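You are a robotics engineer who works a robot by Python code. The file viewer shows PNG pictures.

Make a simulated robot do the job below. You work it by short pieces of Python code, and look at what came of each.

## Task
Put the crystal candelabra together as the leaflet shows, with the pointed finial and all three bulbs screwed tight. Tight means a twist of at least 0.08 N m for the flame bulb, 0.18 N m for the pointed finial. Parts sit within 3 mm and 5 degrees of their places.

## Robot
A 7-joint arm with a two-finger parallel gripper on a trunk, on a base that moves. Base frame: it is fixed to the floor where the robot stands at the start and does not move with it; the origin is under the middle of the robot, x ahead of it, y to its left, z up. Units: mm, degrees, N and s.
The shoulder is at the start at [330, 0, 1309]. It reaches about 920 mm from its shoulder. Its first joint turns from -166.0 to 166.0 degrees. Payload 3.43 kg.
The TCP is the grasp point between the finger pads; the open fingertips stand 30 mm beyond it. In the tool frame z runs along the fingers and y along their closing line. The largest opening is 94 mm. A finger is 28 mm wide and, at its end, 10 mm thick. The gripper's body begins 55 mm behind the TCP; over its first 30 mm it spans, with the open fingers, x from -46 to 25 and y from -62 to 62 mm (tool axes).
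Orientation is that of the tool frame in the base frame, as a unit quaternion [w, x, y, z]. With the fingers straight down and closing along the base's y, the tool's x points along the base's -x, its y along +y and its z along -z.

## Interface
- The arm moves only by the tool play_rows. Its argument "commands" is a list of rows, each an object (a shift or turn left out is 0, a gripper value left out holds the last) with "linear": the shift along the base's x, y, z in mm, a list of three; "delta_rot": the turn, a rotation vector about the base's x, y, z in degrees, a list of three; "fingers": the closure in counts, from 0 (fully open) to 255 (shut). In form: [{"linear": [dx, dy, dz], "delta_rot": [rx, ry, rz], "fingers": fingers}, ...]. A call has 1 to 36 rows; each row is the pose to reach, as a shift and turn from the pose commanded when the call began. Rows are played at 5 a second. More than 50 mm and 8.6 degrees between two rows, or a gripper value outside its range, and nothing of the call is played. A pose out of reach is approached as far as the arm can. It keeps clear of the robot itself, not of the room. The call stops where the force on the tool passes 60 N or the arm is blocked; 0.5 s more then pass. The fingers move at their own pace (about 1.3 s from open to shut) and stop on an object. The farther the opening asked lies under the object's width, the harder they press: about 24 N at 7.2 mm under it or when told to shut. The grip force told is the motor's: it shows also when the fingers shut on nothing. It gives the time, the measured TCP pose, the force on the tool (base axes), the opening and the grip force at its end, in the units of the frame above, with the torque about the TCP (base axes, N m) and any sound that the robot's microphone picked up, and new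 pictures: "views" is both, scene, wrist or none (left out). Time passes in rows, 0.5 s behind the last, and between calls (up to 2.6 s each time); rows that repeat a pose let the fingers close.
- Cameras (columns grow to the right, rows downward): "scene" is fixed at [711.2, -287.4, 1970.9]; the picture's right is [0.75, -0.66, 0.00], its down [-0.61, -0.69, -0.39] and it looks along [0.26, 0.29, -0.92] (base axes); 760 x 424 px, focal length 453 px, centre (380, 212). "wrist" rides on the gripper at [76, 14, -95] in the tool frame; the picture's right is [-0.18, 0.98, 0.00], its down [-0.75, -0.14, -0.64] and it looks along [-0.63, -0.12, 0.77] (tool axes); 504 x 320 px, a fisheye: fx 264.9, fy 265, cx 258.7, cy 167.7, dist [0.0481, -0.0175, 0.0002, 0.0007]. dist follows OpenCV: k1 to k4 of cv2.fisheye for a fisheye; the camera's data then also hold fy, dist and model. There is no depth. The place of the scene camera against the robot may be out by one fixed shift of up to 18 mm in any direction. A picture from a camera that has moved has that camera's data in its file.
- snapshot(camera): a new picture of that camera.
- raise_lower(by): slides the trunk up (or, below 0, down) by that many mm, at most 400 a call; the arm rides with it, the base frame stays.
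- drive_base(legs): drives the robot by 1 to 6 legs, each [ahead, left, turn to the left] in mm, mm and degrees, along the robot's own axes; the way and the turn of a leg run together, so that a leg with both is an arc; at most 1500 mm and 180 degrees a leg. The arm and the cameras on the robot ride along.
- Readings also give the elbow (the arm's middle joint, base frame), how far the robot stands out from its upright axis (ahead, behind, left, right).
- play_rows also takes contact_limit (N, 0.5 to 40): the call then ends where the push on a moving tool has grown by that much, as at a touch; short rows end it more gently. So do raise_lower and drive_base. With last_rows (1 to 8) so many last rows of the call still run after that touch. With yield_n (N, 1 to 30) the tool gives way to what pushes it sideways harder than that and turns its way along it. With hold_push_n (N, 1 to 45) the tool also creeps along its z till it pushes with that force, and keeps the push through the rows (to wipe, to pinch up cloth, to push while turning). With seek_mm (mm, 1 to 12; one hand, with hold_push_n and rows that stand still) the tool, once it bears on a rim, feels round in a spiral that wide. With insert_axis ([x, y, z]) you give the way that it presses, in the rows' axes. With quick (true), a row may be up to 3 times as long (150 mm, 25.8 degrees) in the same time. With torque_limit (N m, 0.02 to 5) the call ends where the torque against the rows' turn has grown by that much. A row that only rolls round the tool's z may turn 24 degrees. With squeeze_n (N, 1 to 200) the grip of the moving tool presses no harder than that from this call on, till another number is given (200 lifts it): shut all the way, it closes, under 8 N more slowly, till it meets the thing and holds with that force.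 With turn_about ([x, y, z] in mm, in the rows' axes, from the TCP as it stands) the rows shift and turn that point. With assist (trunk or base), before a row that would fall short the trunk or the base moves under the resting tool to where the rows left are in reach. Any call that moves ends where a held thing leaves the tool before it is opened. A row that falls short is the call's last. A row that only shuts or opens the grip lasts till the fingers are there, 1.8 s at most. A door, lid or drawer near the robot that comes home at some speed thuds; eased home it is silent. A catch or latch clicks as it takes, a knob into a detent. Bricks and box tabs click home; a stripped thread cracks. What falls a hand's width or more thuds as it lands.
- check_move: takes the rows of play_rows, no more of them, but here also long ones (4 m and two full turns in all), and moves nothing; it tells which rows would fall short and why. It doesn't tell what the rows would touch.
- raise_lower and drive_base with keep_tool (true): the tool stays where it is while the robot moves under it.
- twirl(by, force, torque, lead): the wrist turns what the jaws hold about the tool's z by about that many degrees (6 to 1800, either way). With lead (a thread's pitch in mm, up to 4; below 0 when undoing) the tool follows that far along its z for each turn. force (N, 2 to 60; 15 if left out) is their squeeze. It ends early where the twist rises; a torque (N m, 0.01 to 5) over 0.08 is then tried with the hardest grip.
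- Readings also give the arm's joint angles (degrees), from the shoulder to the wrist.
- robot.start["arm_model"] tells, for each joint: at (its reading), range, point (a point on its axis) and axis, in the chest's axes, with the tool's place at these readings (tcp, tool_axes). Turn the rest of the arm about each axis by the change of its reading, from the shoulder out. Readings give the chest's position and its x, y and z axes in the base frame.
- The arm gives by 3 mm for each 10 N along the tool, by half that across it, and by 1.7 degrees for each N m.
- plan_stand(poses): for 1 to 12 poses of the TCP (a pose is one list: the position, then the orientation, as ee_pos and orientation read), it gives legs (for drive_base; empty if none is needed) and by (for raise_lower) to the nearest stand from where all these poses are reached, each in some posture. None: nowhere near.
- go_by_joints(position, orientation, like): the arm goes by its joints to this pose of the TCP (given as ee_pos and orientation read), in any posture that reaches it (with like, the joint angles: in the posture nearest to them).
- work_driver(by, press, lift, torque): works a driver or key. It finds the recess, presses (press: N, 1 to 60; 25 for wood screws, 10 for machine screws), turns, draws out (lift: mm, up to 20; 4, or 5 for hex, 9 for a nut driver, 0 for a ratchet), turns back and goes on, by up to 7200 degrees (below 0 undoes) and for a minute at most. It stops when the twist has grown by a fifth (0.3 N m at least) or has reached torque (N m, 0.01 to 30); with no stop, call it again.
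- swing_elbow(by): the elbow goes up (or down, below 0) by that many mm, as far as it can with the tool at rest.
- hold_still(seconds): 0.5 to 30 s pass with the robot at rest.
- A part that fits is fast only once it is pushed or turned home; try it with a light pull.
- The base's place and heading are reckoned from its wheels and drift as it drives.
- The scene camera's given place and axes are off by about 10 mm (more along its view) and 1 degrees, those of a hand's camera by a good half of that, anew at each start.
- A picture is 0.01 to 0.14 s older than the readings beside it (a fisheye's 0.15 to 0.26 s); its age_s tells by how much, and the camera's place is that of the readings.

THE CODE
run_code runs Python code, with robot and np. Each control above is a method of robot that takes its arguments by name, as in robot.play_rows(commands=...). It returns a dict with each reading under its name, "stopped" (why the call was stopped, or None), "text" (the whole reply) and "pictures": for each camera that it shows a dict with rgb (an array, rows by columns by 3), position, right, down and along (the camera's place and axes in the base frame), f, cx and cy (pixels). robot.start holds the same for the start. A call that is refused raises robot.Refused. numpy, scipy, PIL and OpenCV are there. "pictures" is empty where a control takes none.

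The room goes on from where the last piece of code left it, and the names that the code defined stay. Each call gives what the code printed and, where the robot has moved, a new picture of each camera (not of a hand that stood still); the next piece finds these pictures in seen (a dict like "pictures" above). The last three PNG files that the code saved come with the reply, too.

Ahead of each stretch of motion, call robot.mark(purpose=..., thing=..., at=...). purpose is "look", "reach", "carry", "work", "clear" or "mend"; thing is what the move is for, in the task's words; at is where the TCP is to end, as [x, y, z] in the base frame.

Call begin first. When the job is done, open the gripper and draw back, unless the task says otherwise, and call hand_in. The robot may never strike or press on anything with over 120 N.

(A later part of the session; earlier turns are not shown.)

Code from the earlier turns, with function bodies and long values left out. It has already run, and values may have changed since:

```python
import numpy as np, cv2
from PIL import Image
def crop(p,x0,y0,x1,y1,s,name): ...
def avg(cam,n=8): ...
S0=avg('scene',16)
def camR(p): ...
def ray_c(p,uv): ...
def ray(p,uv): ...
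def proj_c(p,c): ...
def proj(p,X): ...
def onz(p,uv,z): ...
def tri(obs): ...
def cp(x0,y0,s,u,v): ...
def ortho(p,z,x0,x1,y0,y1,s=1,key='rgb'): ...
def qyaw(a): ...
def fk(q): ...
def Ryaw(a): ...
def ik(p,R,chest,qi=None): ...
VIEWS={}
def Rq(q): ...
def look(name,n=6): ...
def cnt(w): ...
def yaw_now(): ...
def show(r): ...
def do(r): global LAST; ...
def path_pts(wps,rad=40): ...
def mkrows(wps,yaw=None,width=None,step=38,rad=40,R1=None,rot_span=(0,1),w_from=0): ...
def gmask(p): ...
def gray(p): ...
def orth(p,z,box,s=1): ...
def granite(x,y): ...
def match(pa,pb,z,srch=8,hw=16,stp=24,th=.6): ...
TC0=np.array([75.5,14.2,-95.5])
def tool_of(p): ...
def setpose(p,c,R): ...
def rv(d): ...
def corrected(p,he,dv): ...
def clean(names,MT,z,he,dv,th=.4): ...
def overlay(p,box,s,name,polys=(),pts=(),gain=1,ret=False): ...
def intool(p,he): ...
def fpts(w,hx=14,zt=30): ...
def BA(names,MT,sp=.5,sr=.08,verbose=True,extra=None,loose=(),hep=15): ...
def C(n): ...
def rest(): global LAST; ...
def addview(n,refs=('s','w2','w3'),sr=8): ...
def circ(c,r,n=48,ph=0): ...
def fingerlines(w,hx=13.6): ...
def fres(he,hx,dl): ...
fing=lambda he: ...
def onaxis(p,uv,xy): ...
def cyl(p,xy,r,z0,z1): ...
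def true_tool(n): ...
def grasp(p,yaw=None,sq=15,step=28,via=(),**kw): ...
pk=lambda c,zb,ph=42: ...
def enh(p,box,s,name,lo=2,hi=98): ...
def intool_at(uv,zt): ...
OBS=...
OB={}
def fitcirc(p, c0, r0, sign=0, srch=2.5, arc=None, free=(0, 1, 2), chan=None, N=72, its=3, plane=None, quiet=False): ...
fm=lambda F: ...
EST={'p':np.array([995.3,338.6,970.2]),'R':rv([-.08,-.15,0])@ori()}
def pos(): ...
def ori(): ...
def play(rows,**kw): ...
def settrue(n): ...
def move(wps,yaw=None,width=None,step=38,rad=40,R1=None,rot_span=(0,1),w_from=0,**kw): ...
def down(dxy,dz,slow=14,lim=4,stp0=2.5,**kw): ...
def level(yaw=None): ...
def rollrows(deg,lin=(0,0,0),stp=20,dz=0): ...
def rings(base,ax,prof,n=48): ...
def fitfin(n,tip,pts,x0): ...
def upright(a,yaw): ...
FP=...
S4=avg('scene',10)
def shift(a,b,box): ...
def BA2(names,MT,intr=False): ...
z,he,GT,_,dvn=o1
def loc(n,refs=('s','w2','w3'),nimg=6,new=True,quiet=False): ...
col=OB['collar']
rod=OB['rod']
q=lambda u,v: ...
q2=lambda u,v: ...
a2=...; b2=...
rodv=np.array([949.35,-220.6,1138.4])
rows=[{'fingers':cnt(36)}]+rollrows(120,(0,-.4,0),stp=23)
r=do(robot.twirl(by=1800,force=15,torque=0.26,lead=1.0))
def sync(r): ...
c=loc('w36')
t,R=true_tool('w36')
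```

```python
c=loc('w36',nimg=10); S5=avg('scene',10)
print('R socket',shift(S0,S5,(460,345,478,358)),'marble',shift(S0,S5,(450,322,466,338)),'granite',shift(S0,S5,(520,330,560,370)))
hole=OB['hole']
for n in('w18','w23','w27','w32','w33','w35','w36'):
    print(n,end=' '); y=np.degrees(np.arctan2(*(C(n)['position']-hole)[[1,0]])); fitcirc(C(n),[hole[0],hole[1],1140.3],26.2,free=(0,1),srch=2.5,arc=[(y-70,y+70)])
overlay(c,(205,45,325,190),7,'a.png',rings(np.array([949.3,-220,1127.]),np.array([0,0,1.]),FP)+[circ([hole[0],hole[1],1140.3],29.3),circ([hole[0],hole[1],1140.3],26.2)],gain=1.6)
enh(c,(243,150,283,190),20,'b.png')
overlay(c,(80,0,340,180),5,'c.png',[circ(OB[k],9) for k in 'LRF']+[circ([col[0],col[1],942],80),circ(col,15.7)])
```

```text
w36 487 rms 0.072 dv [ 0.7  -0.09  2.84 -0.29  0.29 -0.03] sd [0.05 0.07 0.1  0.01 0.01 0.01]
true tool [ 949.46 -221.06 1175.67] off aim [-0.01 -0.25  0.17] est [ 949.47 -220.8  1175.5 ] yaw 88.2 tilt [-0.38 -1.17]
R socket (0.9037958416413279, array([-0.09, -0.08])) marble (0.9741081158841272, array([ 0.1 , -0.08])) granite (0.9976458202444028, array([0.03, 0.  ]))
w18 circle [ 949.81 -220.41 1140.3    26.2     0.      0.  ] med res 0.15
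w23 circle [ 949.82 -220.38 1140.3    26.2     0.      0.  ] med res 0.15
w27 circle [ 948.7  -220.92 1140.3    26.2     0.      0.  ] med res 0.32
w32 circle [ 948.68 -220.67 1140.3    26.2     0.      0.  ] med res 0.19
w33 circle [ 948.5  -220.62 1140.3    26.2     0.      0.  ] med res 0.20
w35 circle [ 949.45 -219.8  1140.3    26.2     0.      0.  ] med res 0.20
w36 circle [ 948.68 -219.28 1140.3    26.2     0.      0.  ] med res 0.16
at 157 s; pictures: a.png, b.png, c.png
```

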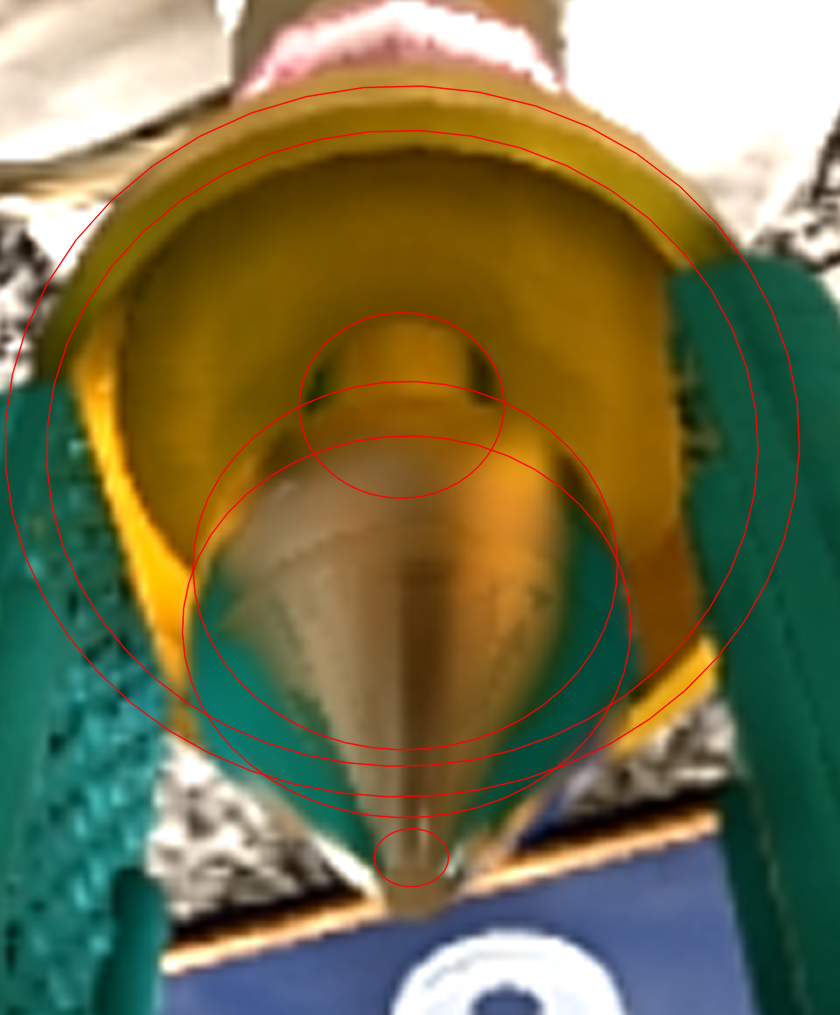

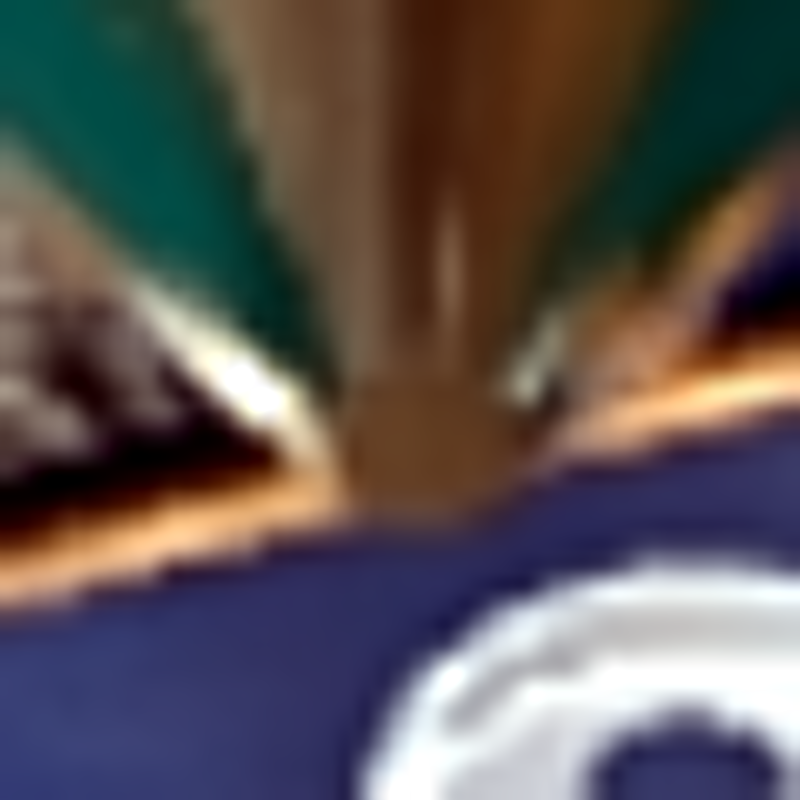

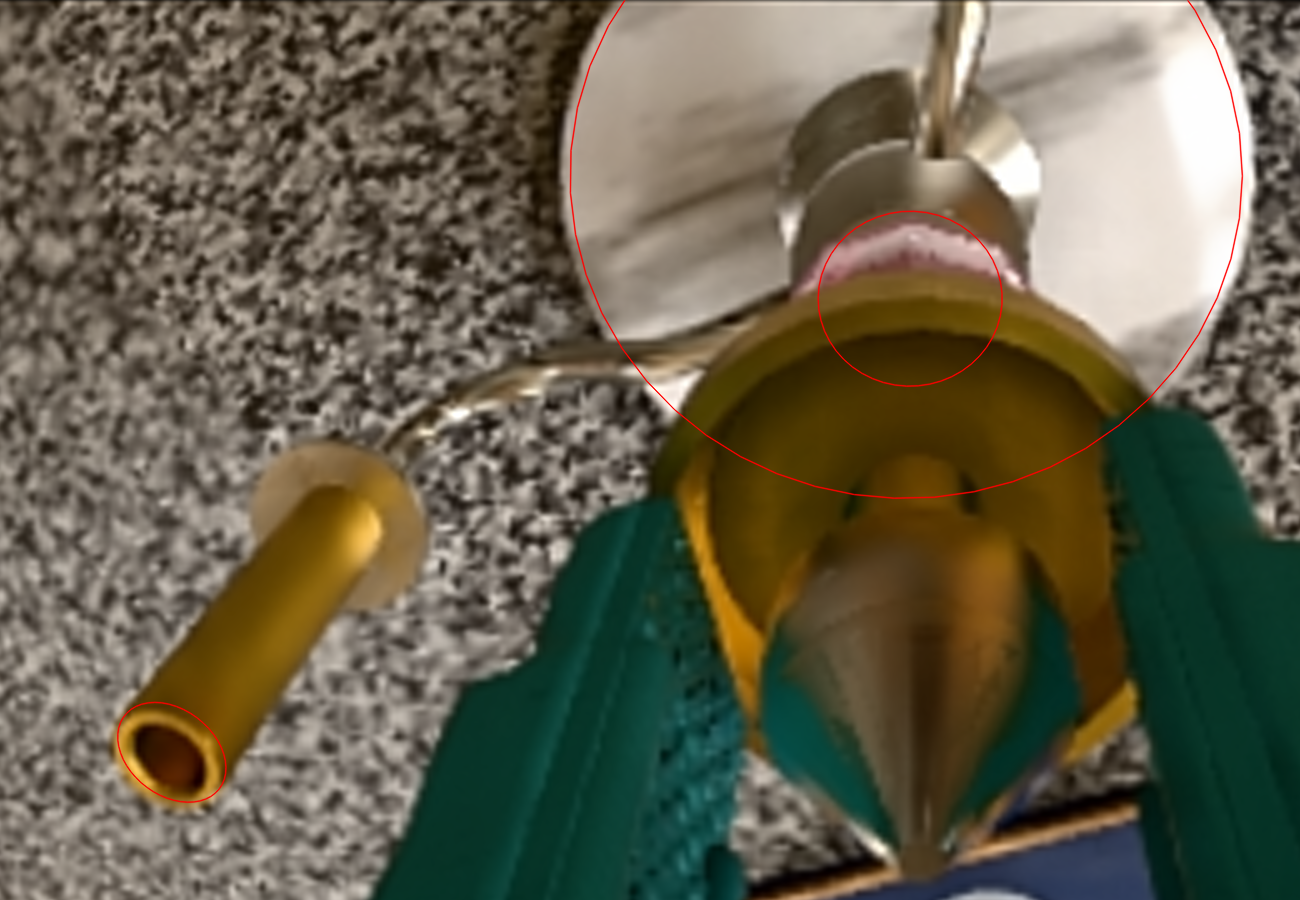

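```python
robot.mark(purpose='clear',thing='pointed finial',at=[945,-205,1245])
p=pos()
rows=mkrows([[p[0],p[1]+.8,1232],[945,-205,1245]],yaw=80,width=60,step=24,rad=12,rot_span=(.0,1))
print(robot.check_move(commands=rows)['text'])
r=play(rows); print(r['joint angles'],r['elbow'])
c=loc('w37')
overlay(c,(225,40,305,120),12,'a.png',rings(np.array([949.3,-220,1127.]),np.array([0,0,1.]),FP)+[circ([hole[0],hole[1],1141.5],29.3)],gain=1.3)
pm=lambda P:[circ([P[0],P[1],925.6],10.5),circ([P[0],P[1],940],31),circ([P[0],P[1],921],22)]
OB['pan1']=onz(C('s'),cp(215,95,5,307,567),OB['pan3'][2])[0]; OB['pan2']=onz(C('s'),cp(215,95,5,609,778),OB['pan3'][2])[0]
overlay(C('w31'),(40,15,160,140),8,'b.png',pm(OB['pan2'])); overlay(C('w15'),(20,0,150,110),8,'c.png',pm(OB['pan1']))
```

```text
every row is in reach
t 158.5 pos [944.8, -204.0, 1245.1] yaw 80.2 tilt [ 0.16 -0.01] F [-0.7, -0.1, 0.4] T [0.02, 0.01, 0.0] w 59.7 ff 0.1 stopped None
    {"joints allow a turn about the tool's z of": [220.0, -130.0]}
[70.9, 96.0, -72.1, 109.8, 101.9, -104.4, -39.0] [638.1, -336.4, 1357.6]
w37 638 rms 0.091 dv [ 1.3   0.8  -0.68 -0.31  0.24 -0.03] sd [0.06 0.08 0.06 0.01 0.01 0.  ]
true tool [ 944.44 -204.09 1244.25] off aim [-0.56  0.91 -0.75] est [ 944.72 -204.54 1244.62] yaw 80.0 tilt [ 0.06 -0.32]
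at 158 s; pictures: scene, wrist, a.png, b.png, c.png
```

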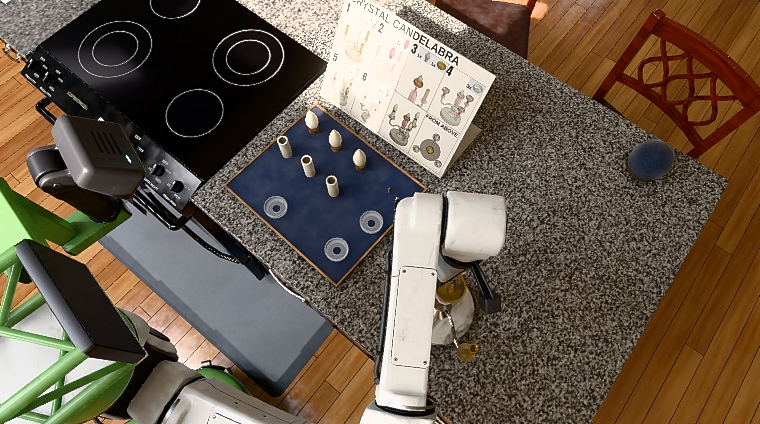

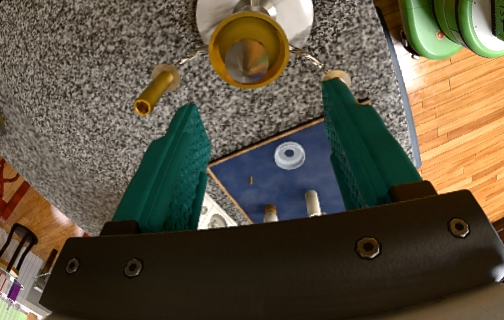

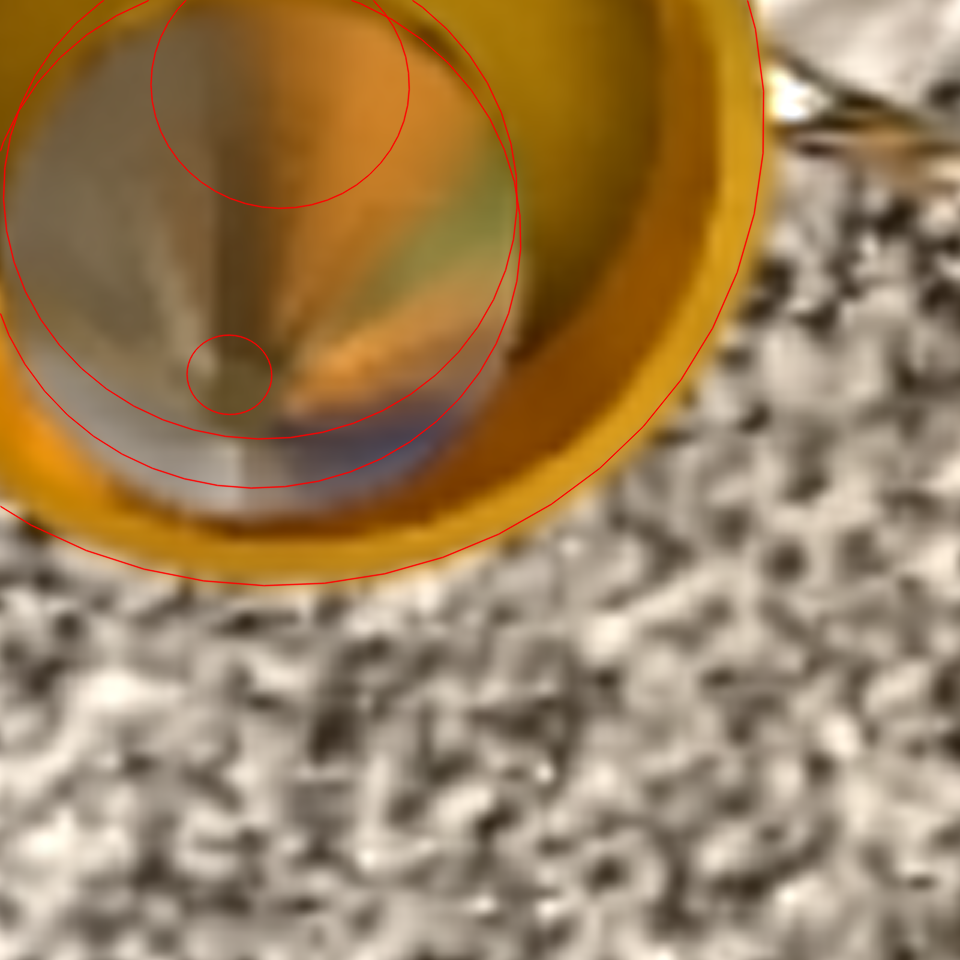

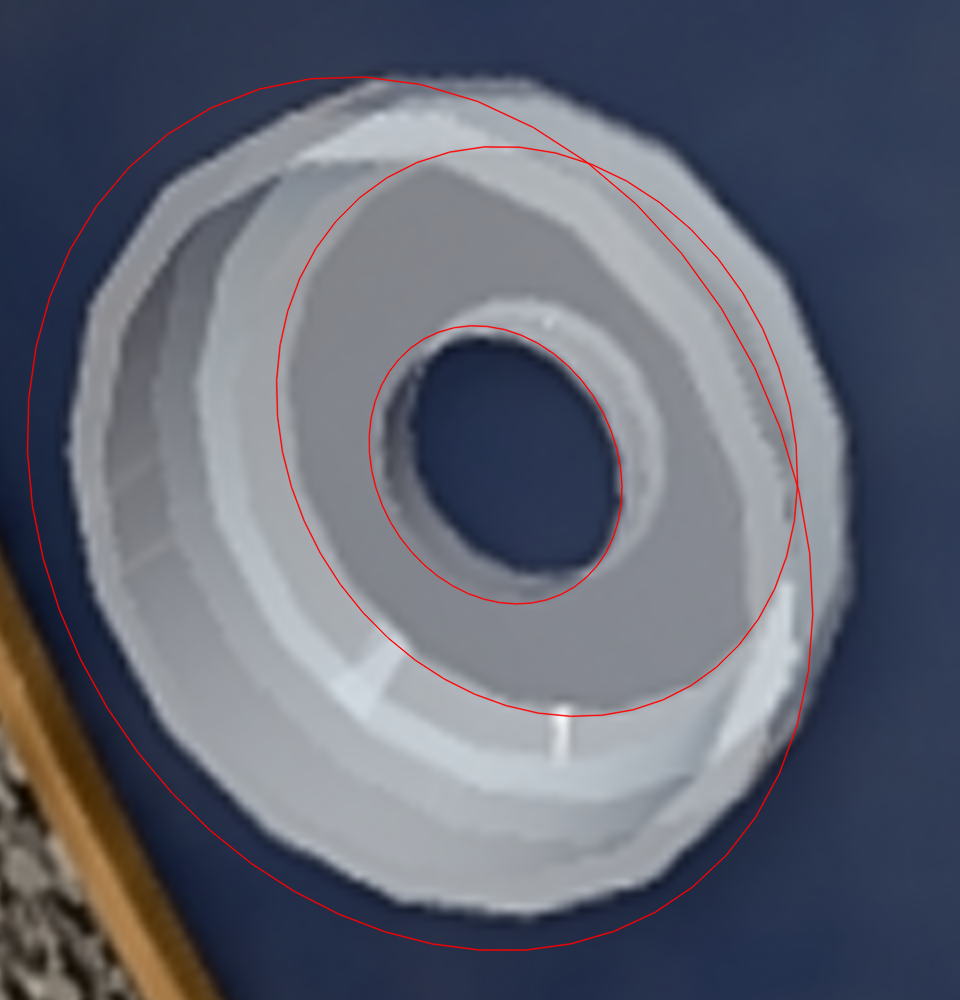

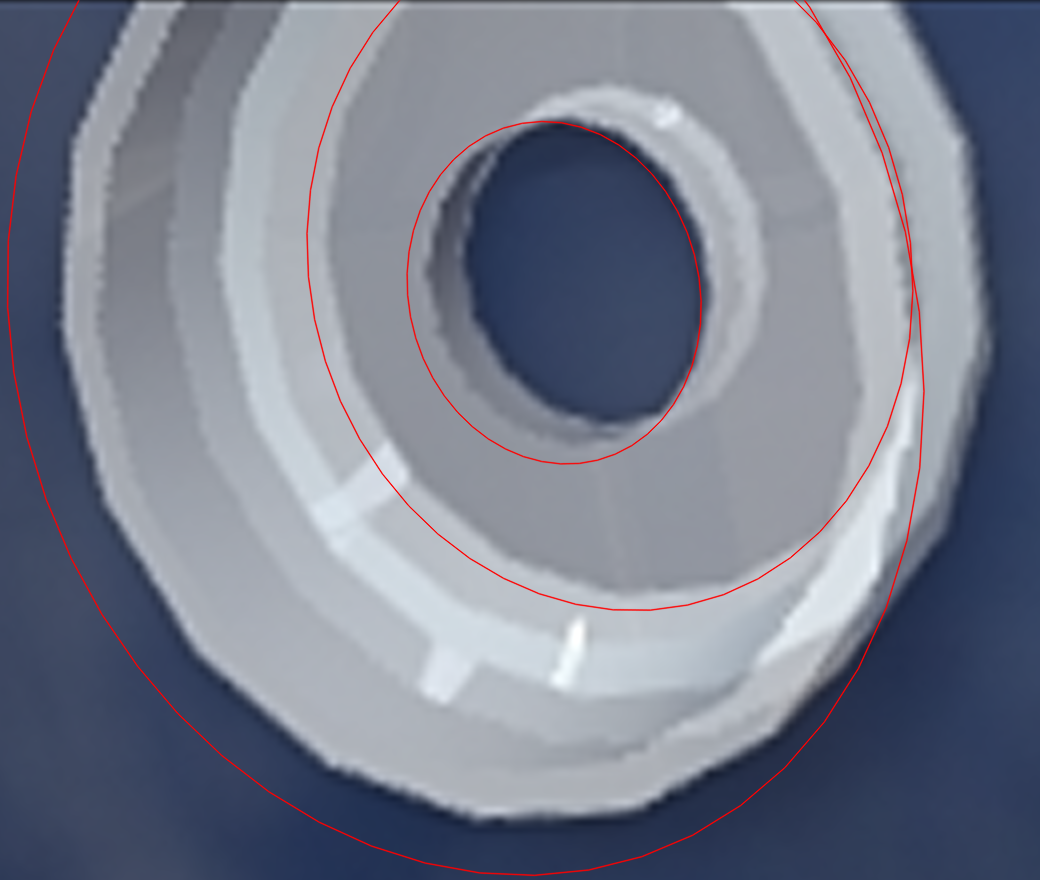

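```python
print('finial tip',tri([(C('w36'),cp(243,150,20,432,455)),(C('w37'),cp(225,40,12,243,395))]))
fitcirc(C('w37'),[hole[0],hole[1],1141.5],29.3,free=(0,1,2))
blue=lambda a:a[...,0]-a[...,2]
for k,ns in dict(R=['w9','w10','w16','w17','w18','w23','w25','w32','w33','w34'],F=['w3','w23','w24','w35','w36','w37'],L=['w2','w27']).items():
    ob=[]
    for n in ns:
        x=fitcirc(C(n),[OB[k][0],OB[k][1],1116.5],6.6,free=(0,1,3),sign=1,srch=2.5,quiet=True); ob.append((C(n),proj(C(n),x[:3])[0])); print(k,n,x[:4])
    print(k,tri(ob+[(C('s'),OBS[k][0][1])]))
for k,ns in dict(pan2=['w31','w29','w2','w27'],pan3=['w3','w11','w17','w32','w37','w36']).items():
    for n in ns:
        print(k,n,fitcirc(C(n),[OB[k][0],OB[k][1],923.3],9.5,free=(0,1,3),sign=1,srch=3,quiet=True)[:4])
pm=lambda P,ph=0,N=14:[circ([P[0],P[1],925.3],10.1),circ([P[0],P[1],921],10.1),circ([P[0],P[1],936.5],30.5,N,ph),circ([P[0],P[1],921],25,N,ph)]
for uv in[(165,188),(92,303),(70,450),(92,595),(165,722),(272,832),(398,900),(530,915),(650,885)]:
    d=(onz(C('w31'),cp(40,15,8,*uv),936.5)[0]-OB['pan2'])[:2]; print(np.hypot(*d).round(1),np.degrees(np.arctan2(d[1],d[0])).round(0),end=' | ')
overlay(C('w31'),(40,15,160,140),8,'b.png',pm(OB['pan2']+[0,.5,0])); overlay(C('w3'),(285,18,345,78),15,'a.png',pm(OB['pan3']))
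```

```text
finial tip (array([ 948.97, -219.53, 1186.83]), array([ 0.39, -0.13, -0.55,  0.28]))
circle [ 948.95 -218.82 1138.11   29.3     0.      0.  ] med res 0.25
R w9 [ 903.56 -325.32 1116.5     6.27]
R w10 [ 903.76 -325.26 1116.5     6.23]
R w16 [ 903.73 -325.14 1116.5     6.26]
R w17 [ 903.88 -325.21 1116.5     6.2 ]
R w18 [ 903.83 -325.31 1116.5     6.15]
R w23 [ 903.75 -325.17 1116.5     6.29]
R w25 [ 903.93 -324.93 1116.5     6.45]
R w32 [ 903.44 -326.37 1116.5     6.77]
R w33 [ 903.25 -326.5  1116.5     6.77]
R w34 [ 903.2  -326.41 1116.5     6.71]
R (array([ 903.71, -325.63, 1116.37]), array([-0.24,  0.26, -0.37, -0.02, -0.51,  0.06, -0.5 , -0.21, -0.35, -0.15, -0.47,  0.04, -0.84, -0.16, -0.98,  0.16, -1.34,  0.03, -1.29, -0.11, -0.31,
        0.34]))
F w3 [1063.22 -206.1  1116.5     6.09]
F w23 [1063.53 -206.19 1116.5     6.25]
F w24 [1063.49 -206.17 1116.5     5.91]
F w35 [1062.79 -206.06 1116.5     6.04]
F w36 [1064.02 -205.93 1116.5     6.05]
F w37 [1063.3  -205.58 1116.5     6.2 ]
F (array([1063.3 , -206.08, 1116.62]), array([-0.01,  0.16,  0.13, -0.08,  0.11, -0.04,  0.52,  0.35,  0.57, -0.25, -0.32, -0.37, -0.29,  0.06]))
L w2 [ 881.37 -127.11 1116.5     6.81]
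L w27 [ 880.04 -127.78 1116.5     6.61]
L (array([ 880.89, -127.76, 1117.52]), array([-0.57,  0.02, -0.51, -0.21, -0.17,  0.2 ]))
pan2 w31 [869.38  41.17 923.3    8.68]
pan2 w29 [869.83  39.49 923.3   10.01]
pan2 w2 [869.73  42.06 923.3    9.51]
pan2 w27 [868.69  42.19 923.3    9.68]
pan3 w3 [978.12  36.94 923.3    9.57]
pan3 w11 [978.58  38.96 923.3    9.74]
pan3 w17 [978.39  38.21 923.3    9.59]
pan3 w32 [977.89  38.45 923.3    9.46]
pan3 w37 [978.03  37.53 923.3    8.95]
pan3 w36 [977.37  38.48 923.3    9.  ]
29.0 -155.0 | 29.5 -133.0 | 29.8 -110.0 | 30.8 -89.0 | 30.4 -68.0 | 30.7 -46.0 | 30.8 -24.0 | 30.2 -2.0 | 30.1 19.0 |
at 158 s; pictures: b.png, a.png
```

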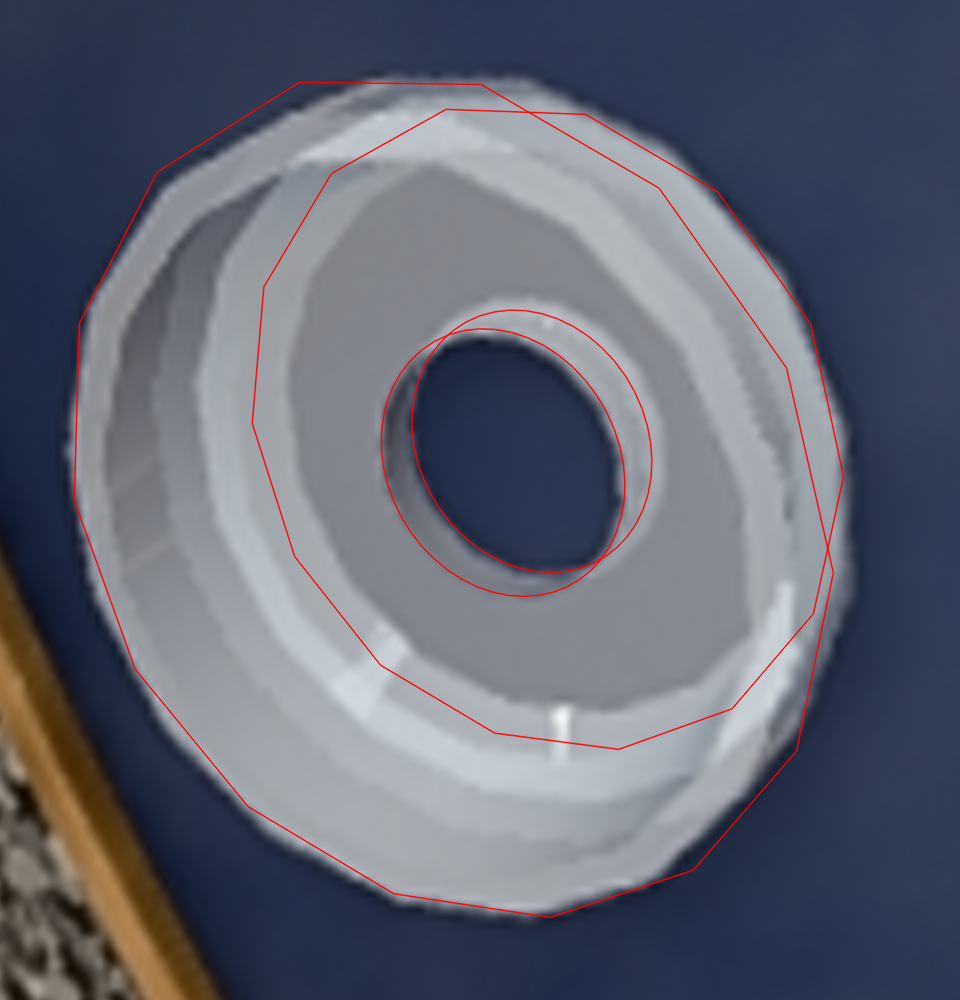

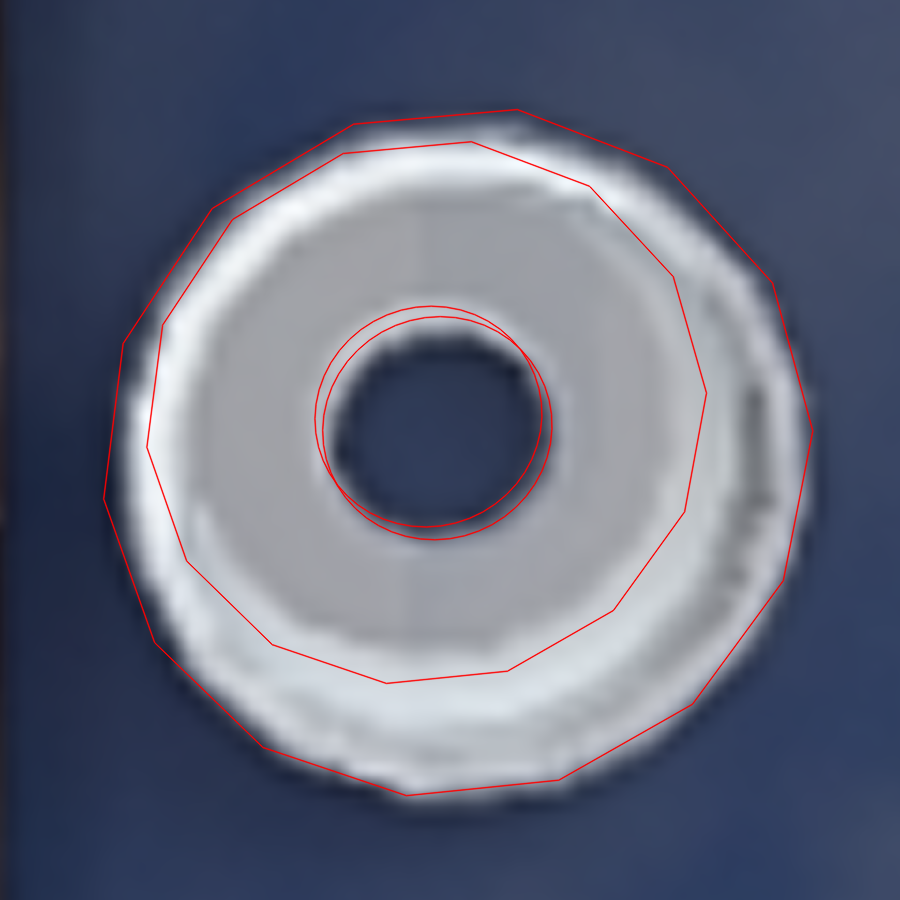

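```python
S6=avg('scene',6)
def scene_in_tool(n,img):
    t,R=true_tool(n); s=C('s'); p=setpose(s,R.T@(s['position']-t),R.T@camR(s)); p['f32']=img['f32']; return p
A=scene_in_tool('w32',S4); B=scene_in_tool('w36',S5); Cc=scene_in_tool('w37',S6); Dd=scene_in_tool('w27',S6)
print(tri([(A,np.array([530,255.])),(B,np.array([496,315.])),(Cc,np.array([490,303.])),(Dd,np.array([481,211.]))]))
cam=TC0+he[:3]
box=[np.array([[x,y,zz] for x,y in[(-46,-62),(25,-62),(25,62),(-46,62),(-46,-62)]]) for zz in(-55,-85)]
Image.fromarray(np.hstack([overlay(p,(410,180,550,340),5,None,box,[cam[None]],gain=1.8,ret=True) for p in(A,Cc)])).save('a.png')
```

```text
(array([  86.86,   16.97, -116.51]), array([ 0.45,  0.82,  1.65, -1.42,  0.37,  0.84,  0.75,  1.75]))
at 158 s; pictures: a.png
```

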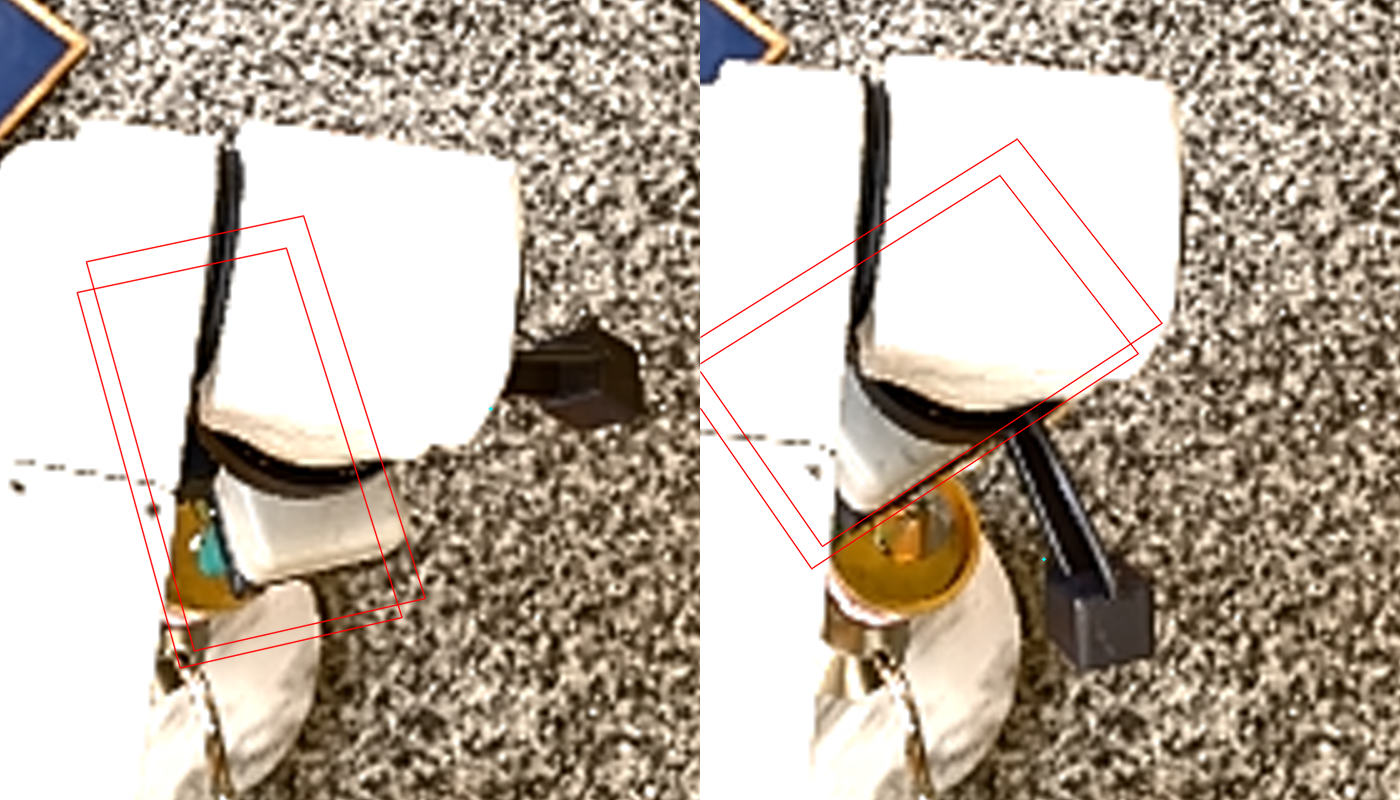

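```python
SK=dict(F=np.array([1063.4,-206.1,1116.5]),R=np.array([903.8,-325.3,1116.5]),L=np.array([881.1,-127.4,1116.5]))
PAN=dict(pan3=[977.9,36.9],pan2=[869.5,40.8],pan1=list(OB['pan1'][:2]+[-.3,.7])); print(PAN)
def grasp(wps,yaw,width,sq,rad=40,step=40,rot_span=(0,.8),w_from=0):
    rows=mkrows(wps,yaw,width,step,rad,None,rot_span,w_from)
    rows.append(dict(rows[-1])); rows.append(dict(rows[-1],fingers=255))
    return play(rows,squeeze_n=sq)
x,y=PAN['pan3']
robot.mark(purpose='reach',thing='glass drip pan',at=[x,y,956])
r=grasp([[965,-40,1235],[x,y,1060],[x,y,956]],70,77,15,rad=[70,50],step=36); print(r['elbow'])
c=loc('w38',('s','w3','w4'))
pm=lambda P,zb=921,ph=0,N=16,sg=1:[circ([P[0],P[1],zb+sg*4.5],10.1),circ([P[0],P[1],zb],10.1),circ([P[0],P[1],zb+sg*15.5],30.3,48),circ([P[0],P[1],zb],26,48)]
overlay(c,(170,55,360,215),6,'a.png',pm([x,y]))
```

```text
{'pan3': [977.9, 36.9], 'pan2': [869.5, 40.8], 'pan1': [np.float64(829.6891956127456), np.float64(227.72584673668013)]}
t 163.0 pos [977.9, 36.6, 955.4] yaw 70.0 tilt [0. 0.] F [-0.5, -0.4, 1.6] T [-0.02, 0.0, 0.0] w 56.1 ff 13.5 stopped None
    {'mean force': [-0.14, 0.16, 0.41], "joints allow a turn about the tool's z of": [190.0, -170.0]}
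[769.3, -229.9, 1244.2]
w38 86 rms 0.089 dv [-0.34 -0.73 -0.41 -0.14  0.08  0.06] sd [0.05 0.05 0.13 0.04 0.03 0.01]
true tool [978.04  33.75 954.85] off aim [ 0.14 -3.15 -1.15] est [977.97  35.33 955.42] yaw 70.0 tilt [ 0.04 -0.16]
at 163 s; pictures: scene, wrist, a.png
```

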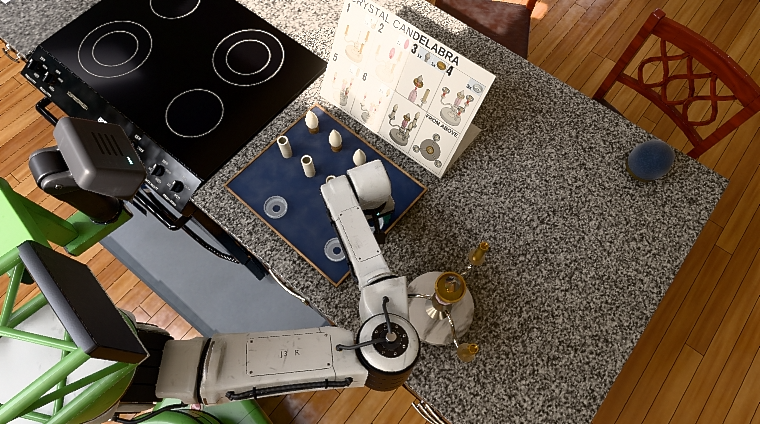

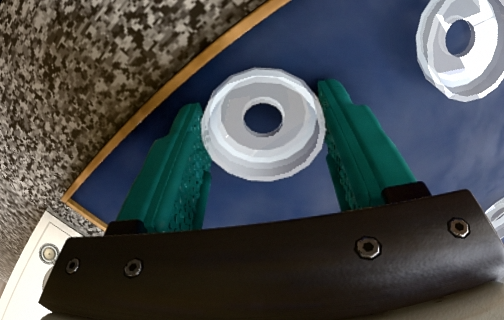

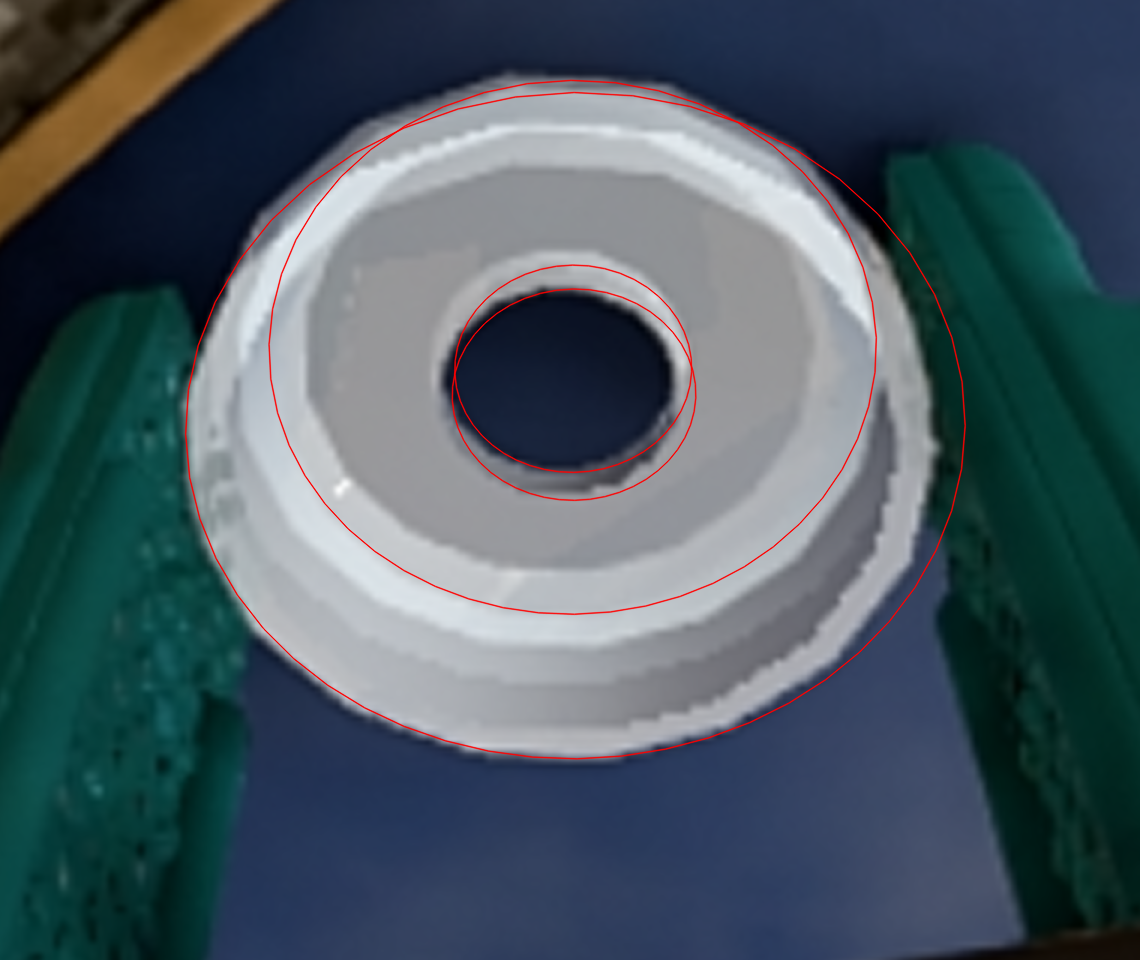

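```python
t,R=true_tool('w38'); hp=intool_at(cp(170,55,6,559,378),t[2]-923.5); print(hp)
def carry(wps,yaw,rad,step=38,rot_span=(.1,.9)):
    rows=mkrows(wps,yaw,None,step,rad,None,rot_span); rows.append(rows[-1]); return play(rows)
def aim(S,h,yaw): return S[:2]-(Ryaw(yaw)@h)[:2]
g=aim(SK['F'],hp,70); p=pos()
robot.mark(purpose='carry',thing='glass drip pan',at=[g[0],g[1],1073])
r=carry([[p[0],p[1],1040],[1045,-120,1176],[g[0],g[1],1176],[g[0],g[1],1157]],70,[50,60,14])
def fithole(n,h):
    ct=intool(VIEWS[n],he); return ct
if not r['stopped']:
    c=loc('w39'); t,R=true_tool('w39'); print('hole',t+R@hp,'socket',SK['F'])
    fitcirc(c,SK['F'],6.3,free=(0,1,3),sign=1,srch=2.5)
    overlay(c,(170,40,360,200),6,'a.png',[t+L@R.T for L in pm(hp,hp[2]+2.5,sg=-1)[:2]]+cyl(c,SK['F'],9,1039,1116.5)+[circ([*SK['F'][:2],1039],17)])
```

```text
[-1.96  0.23 31.35]
t 166.1 pos [1061.7, -206.3, 1158.2] yaw 70.0 tilt [0. 0.] F [-0.2, -0.5, -1.0] T [0.04, -0.01, -0.03] w 56.1 ff 13.9 stopped None
    {"joints allow a turn about the tool's z of": [220.0, -130.0]}
w39 421 rms 0.117 dv [ 0.22  0.93  1.03 -0.08  0.13  0.02] sd [0.05 0.06 0.03 0.01 0.01 0.  ]
true tool [1060.76 -206.63 1157.56] off aim [-2.19  1.39  0.56] est [1061.85 -207.33 1157.28] yaw 70.0 tilt [-0.05 -0.09]
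hole [1061.19 -204.76 1126.21] socket [1063.4 -206.1 1116.5]
circle [1063.15 -205.98 1116.5     6.91    0.      0.  ] med res 0.44
at 166 s; pictures: scene, wrist, a.png
```

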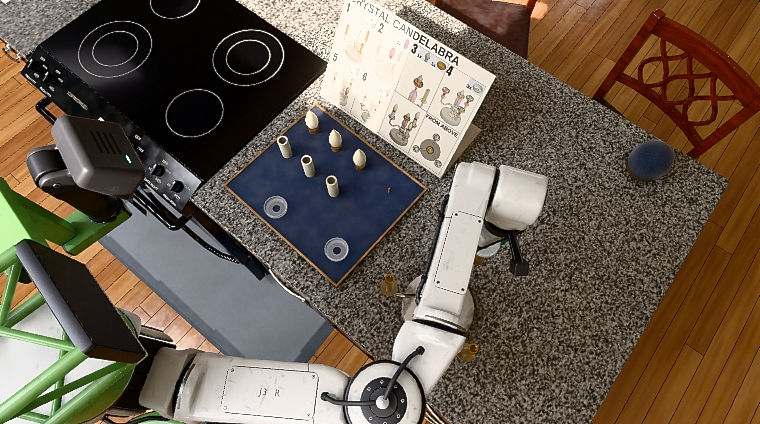

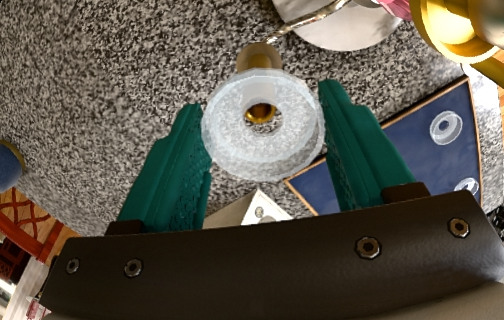

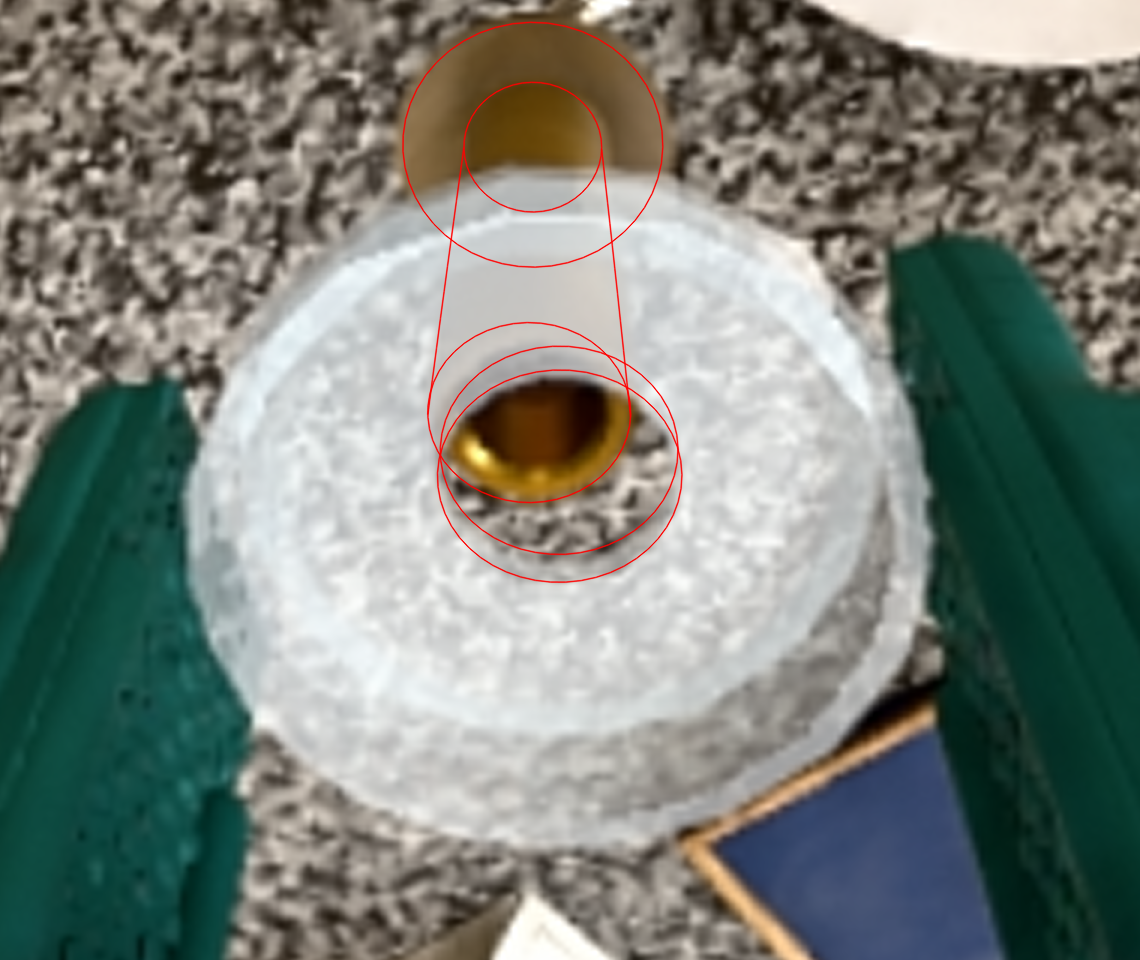

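```python
r=down([1.8,-1.1],88,slow=16,lim=4.5,stp0=2.2); print(r['elbow'])
c=loc('w40'); t,R=true_tool('w40'); print('hole',t+R@hp,'socket',SK['F'])
overlay(c,(170,55,360,235),6,'a.png',[t+L@R.T for L in pm(hp,hp[2]+2.5,sg=-1)[:2]]+cyl(c,SK['F'],9,1039,1116.5)+[circ([*SK['F'][:2],1039],18)])
```

```text
t 168.2 pos [1063.8, -207.7, 1145.5] yaw 70.0 tilt [-0.53 -0.23] F [-2.5, -0.6, 1.0] T [0.0, 0.11, -0.01] w 55.8 ff 13.7 stopped stopped in row 8: the force on the tool changed by as much as was asked; the commanded pose now lies on the row's line, as far along as the tool got
    {"joints allow a turn about the tool's z of": [210.0, -130.0], 'stopped in row 8': "the force on the tool changed by as much as was asked; the commanded pose now lies on the row's line, as far along as the tool got"}
[728.8, -276.1, 1342.3]
w40 397 rms 0.121 dv [-0.27  0.14 -0.05 -0.25  0.11 -0.03] sd [0.05 0.05 0.03 0.01 0.01 0.  ]
true tool [1063.54 -208.04 1143.64] off aim [-0.11  0.39 -1.86] est [1063.6  -208.23 1144.01] yaw 70.0 tilt [-0.48 -0.38]
hole [1063.74 -206.32 1112.28] socket [1063.4 -206.1 1116.5]
at 168 s; pictures: scene, wrist, a.png
```

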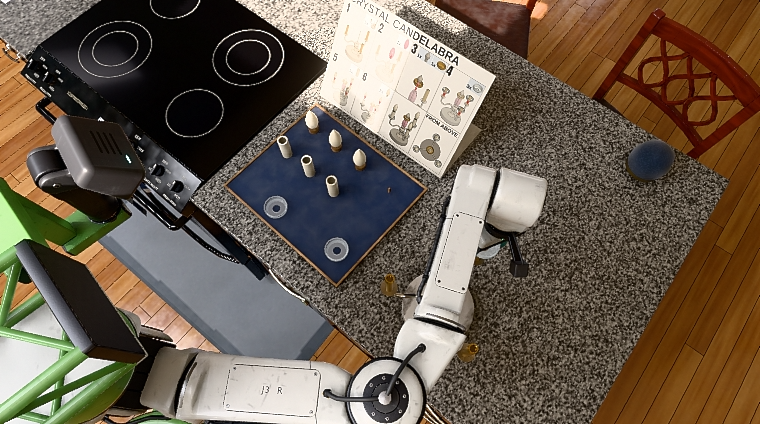

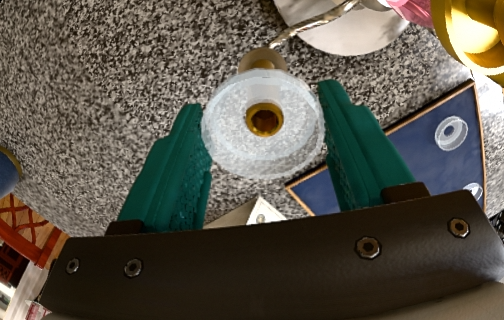

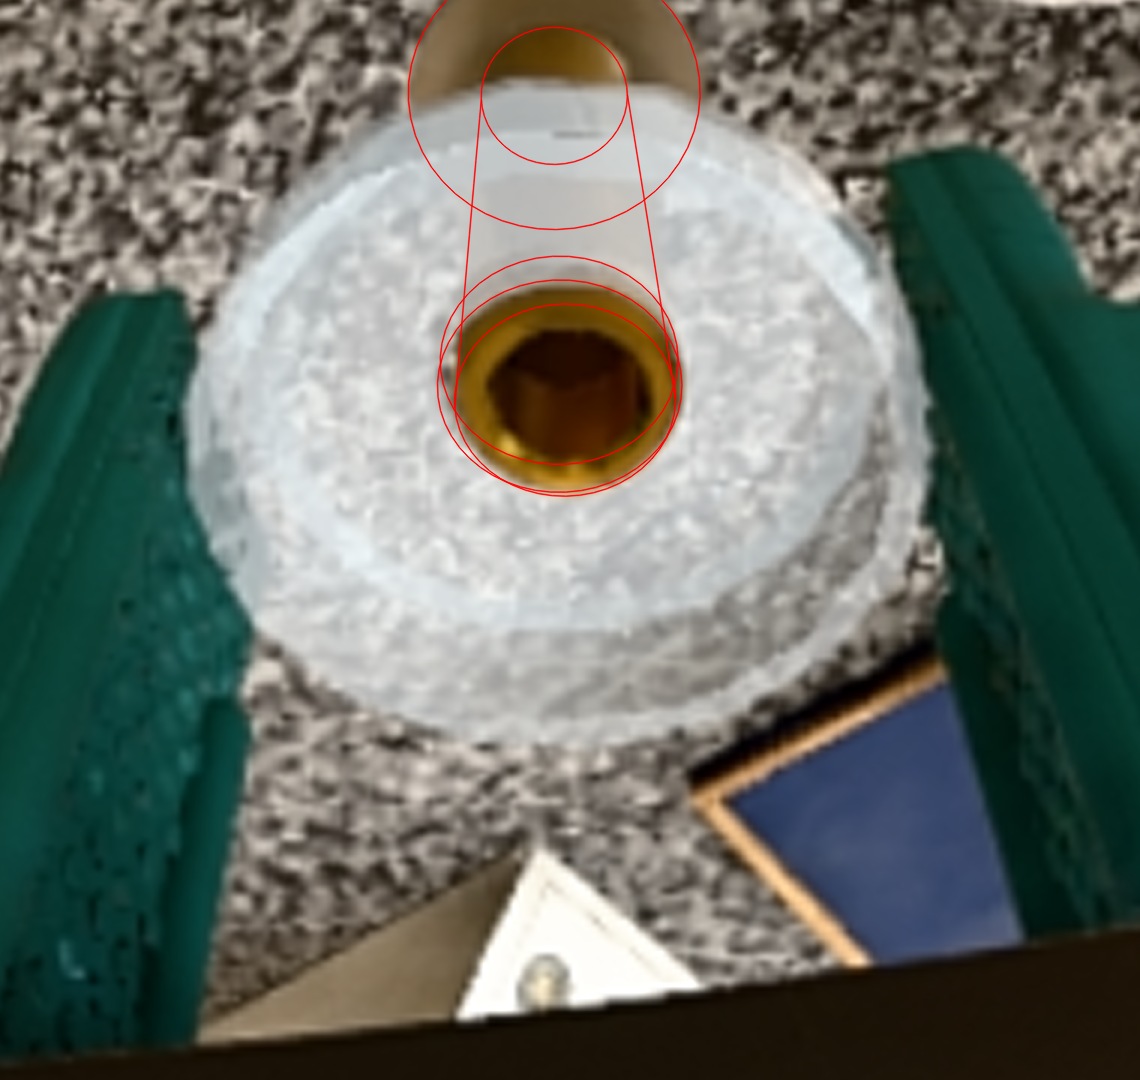

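```python
r=down([-.9,-.1],74,slow=5,lim=5.5,stp0=1.5); print(r['elbow'])
c=loc('w41'); t,R=true_tool('w41'); print('hole',t+R@hp,'socket',SK['F'])
overlay(c,(170,55,360,235),6,'a.png',[t+L@R.T for L in pm(hp,hp[2]+2.5,sg=-1)[:2]]+cyl(c,SK['F'],9,1039,1116.5)+[circ([*SK['F'][:2],1039],18)])
```

```text
t 172.2 pos [1063.4, -208.3, 1078.3] yaw 70.0 tilt [-0.23  0.12] F [-2.4, 0.1, -0.9] T [0.0, 0.05, -0.01] w 55.7 ff 12.9 stopped stopped in row 17: the force on the tool changed by as much as was asked; the commanded pose now lies on the row's line, as far along as the tool got
    {"joints allow a turn about the tool's z of": [210.0, -130.0], 'stopped in row 17': "the force on the tool changed by as much as was asked; the commanded pose now lies on the row's line, as far along as the tool got"}
[727.5, -280.4, 1304.6]
w41 300 rms 0.114 dv [-0.22 -0.58 -1.06 -0.17  0.23 -0.1 ] sd [0.03 0.05 0.02 0.01 0.01 0.  ]
true tool [1063.18 -208.55 1077.18] off aim [ 0.48 -0.22 -1.12] est [1062.94 -208.44 1077.4 ] yaw 70.0 tilt [-0.26 -0.03]
hole [1063.49 -206.64 1045.83] socket [1063.4 -206.1 1116.5]
at 172 s; pictures: scene, wrist, a.png
```

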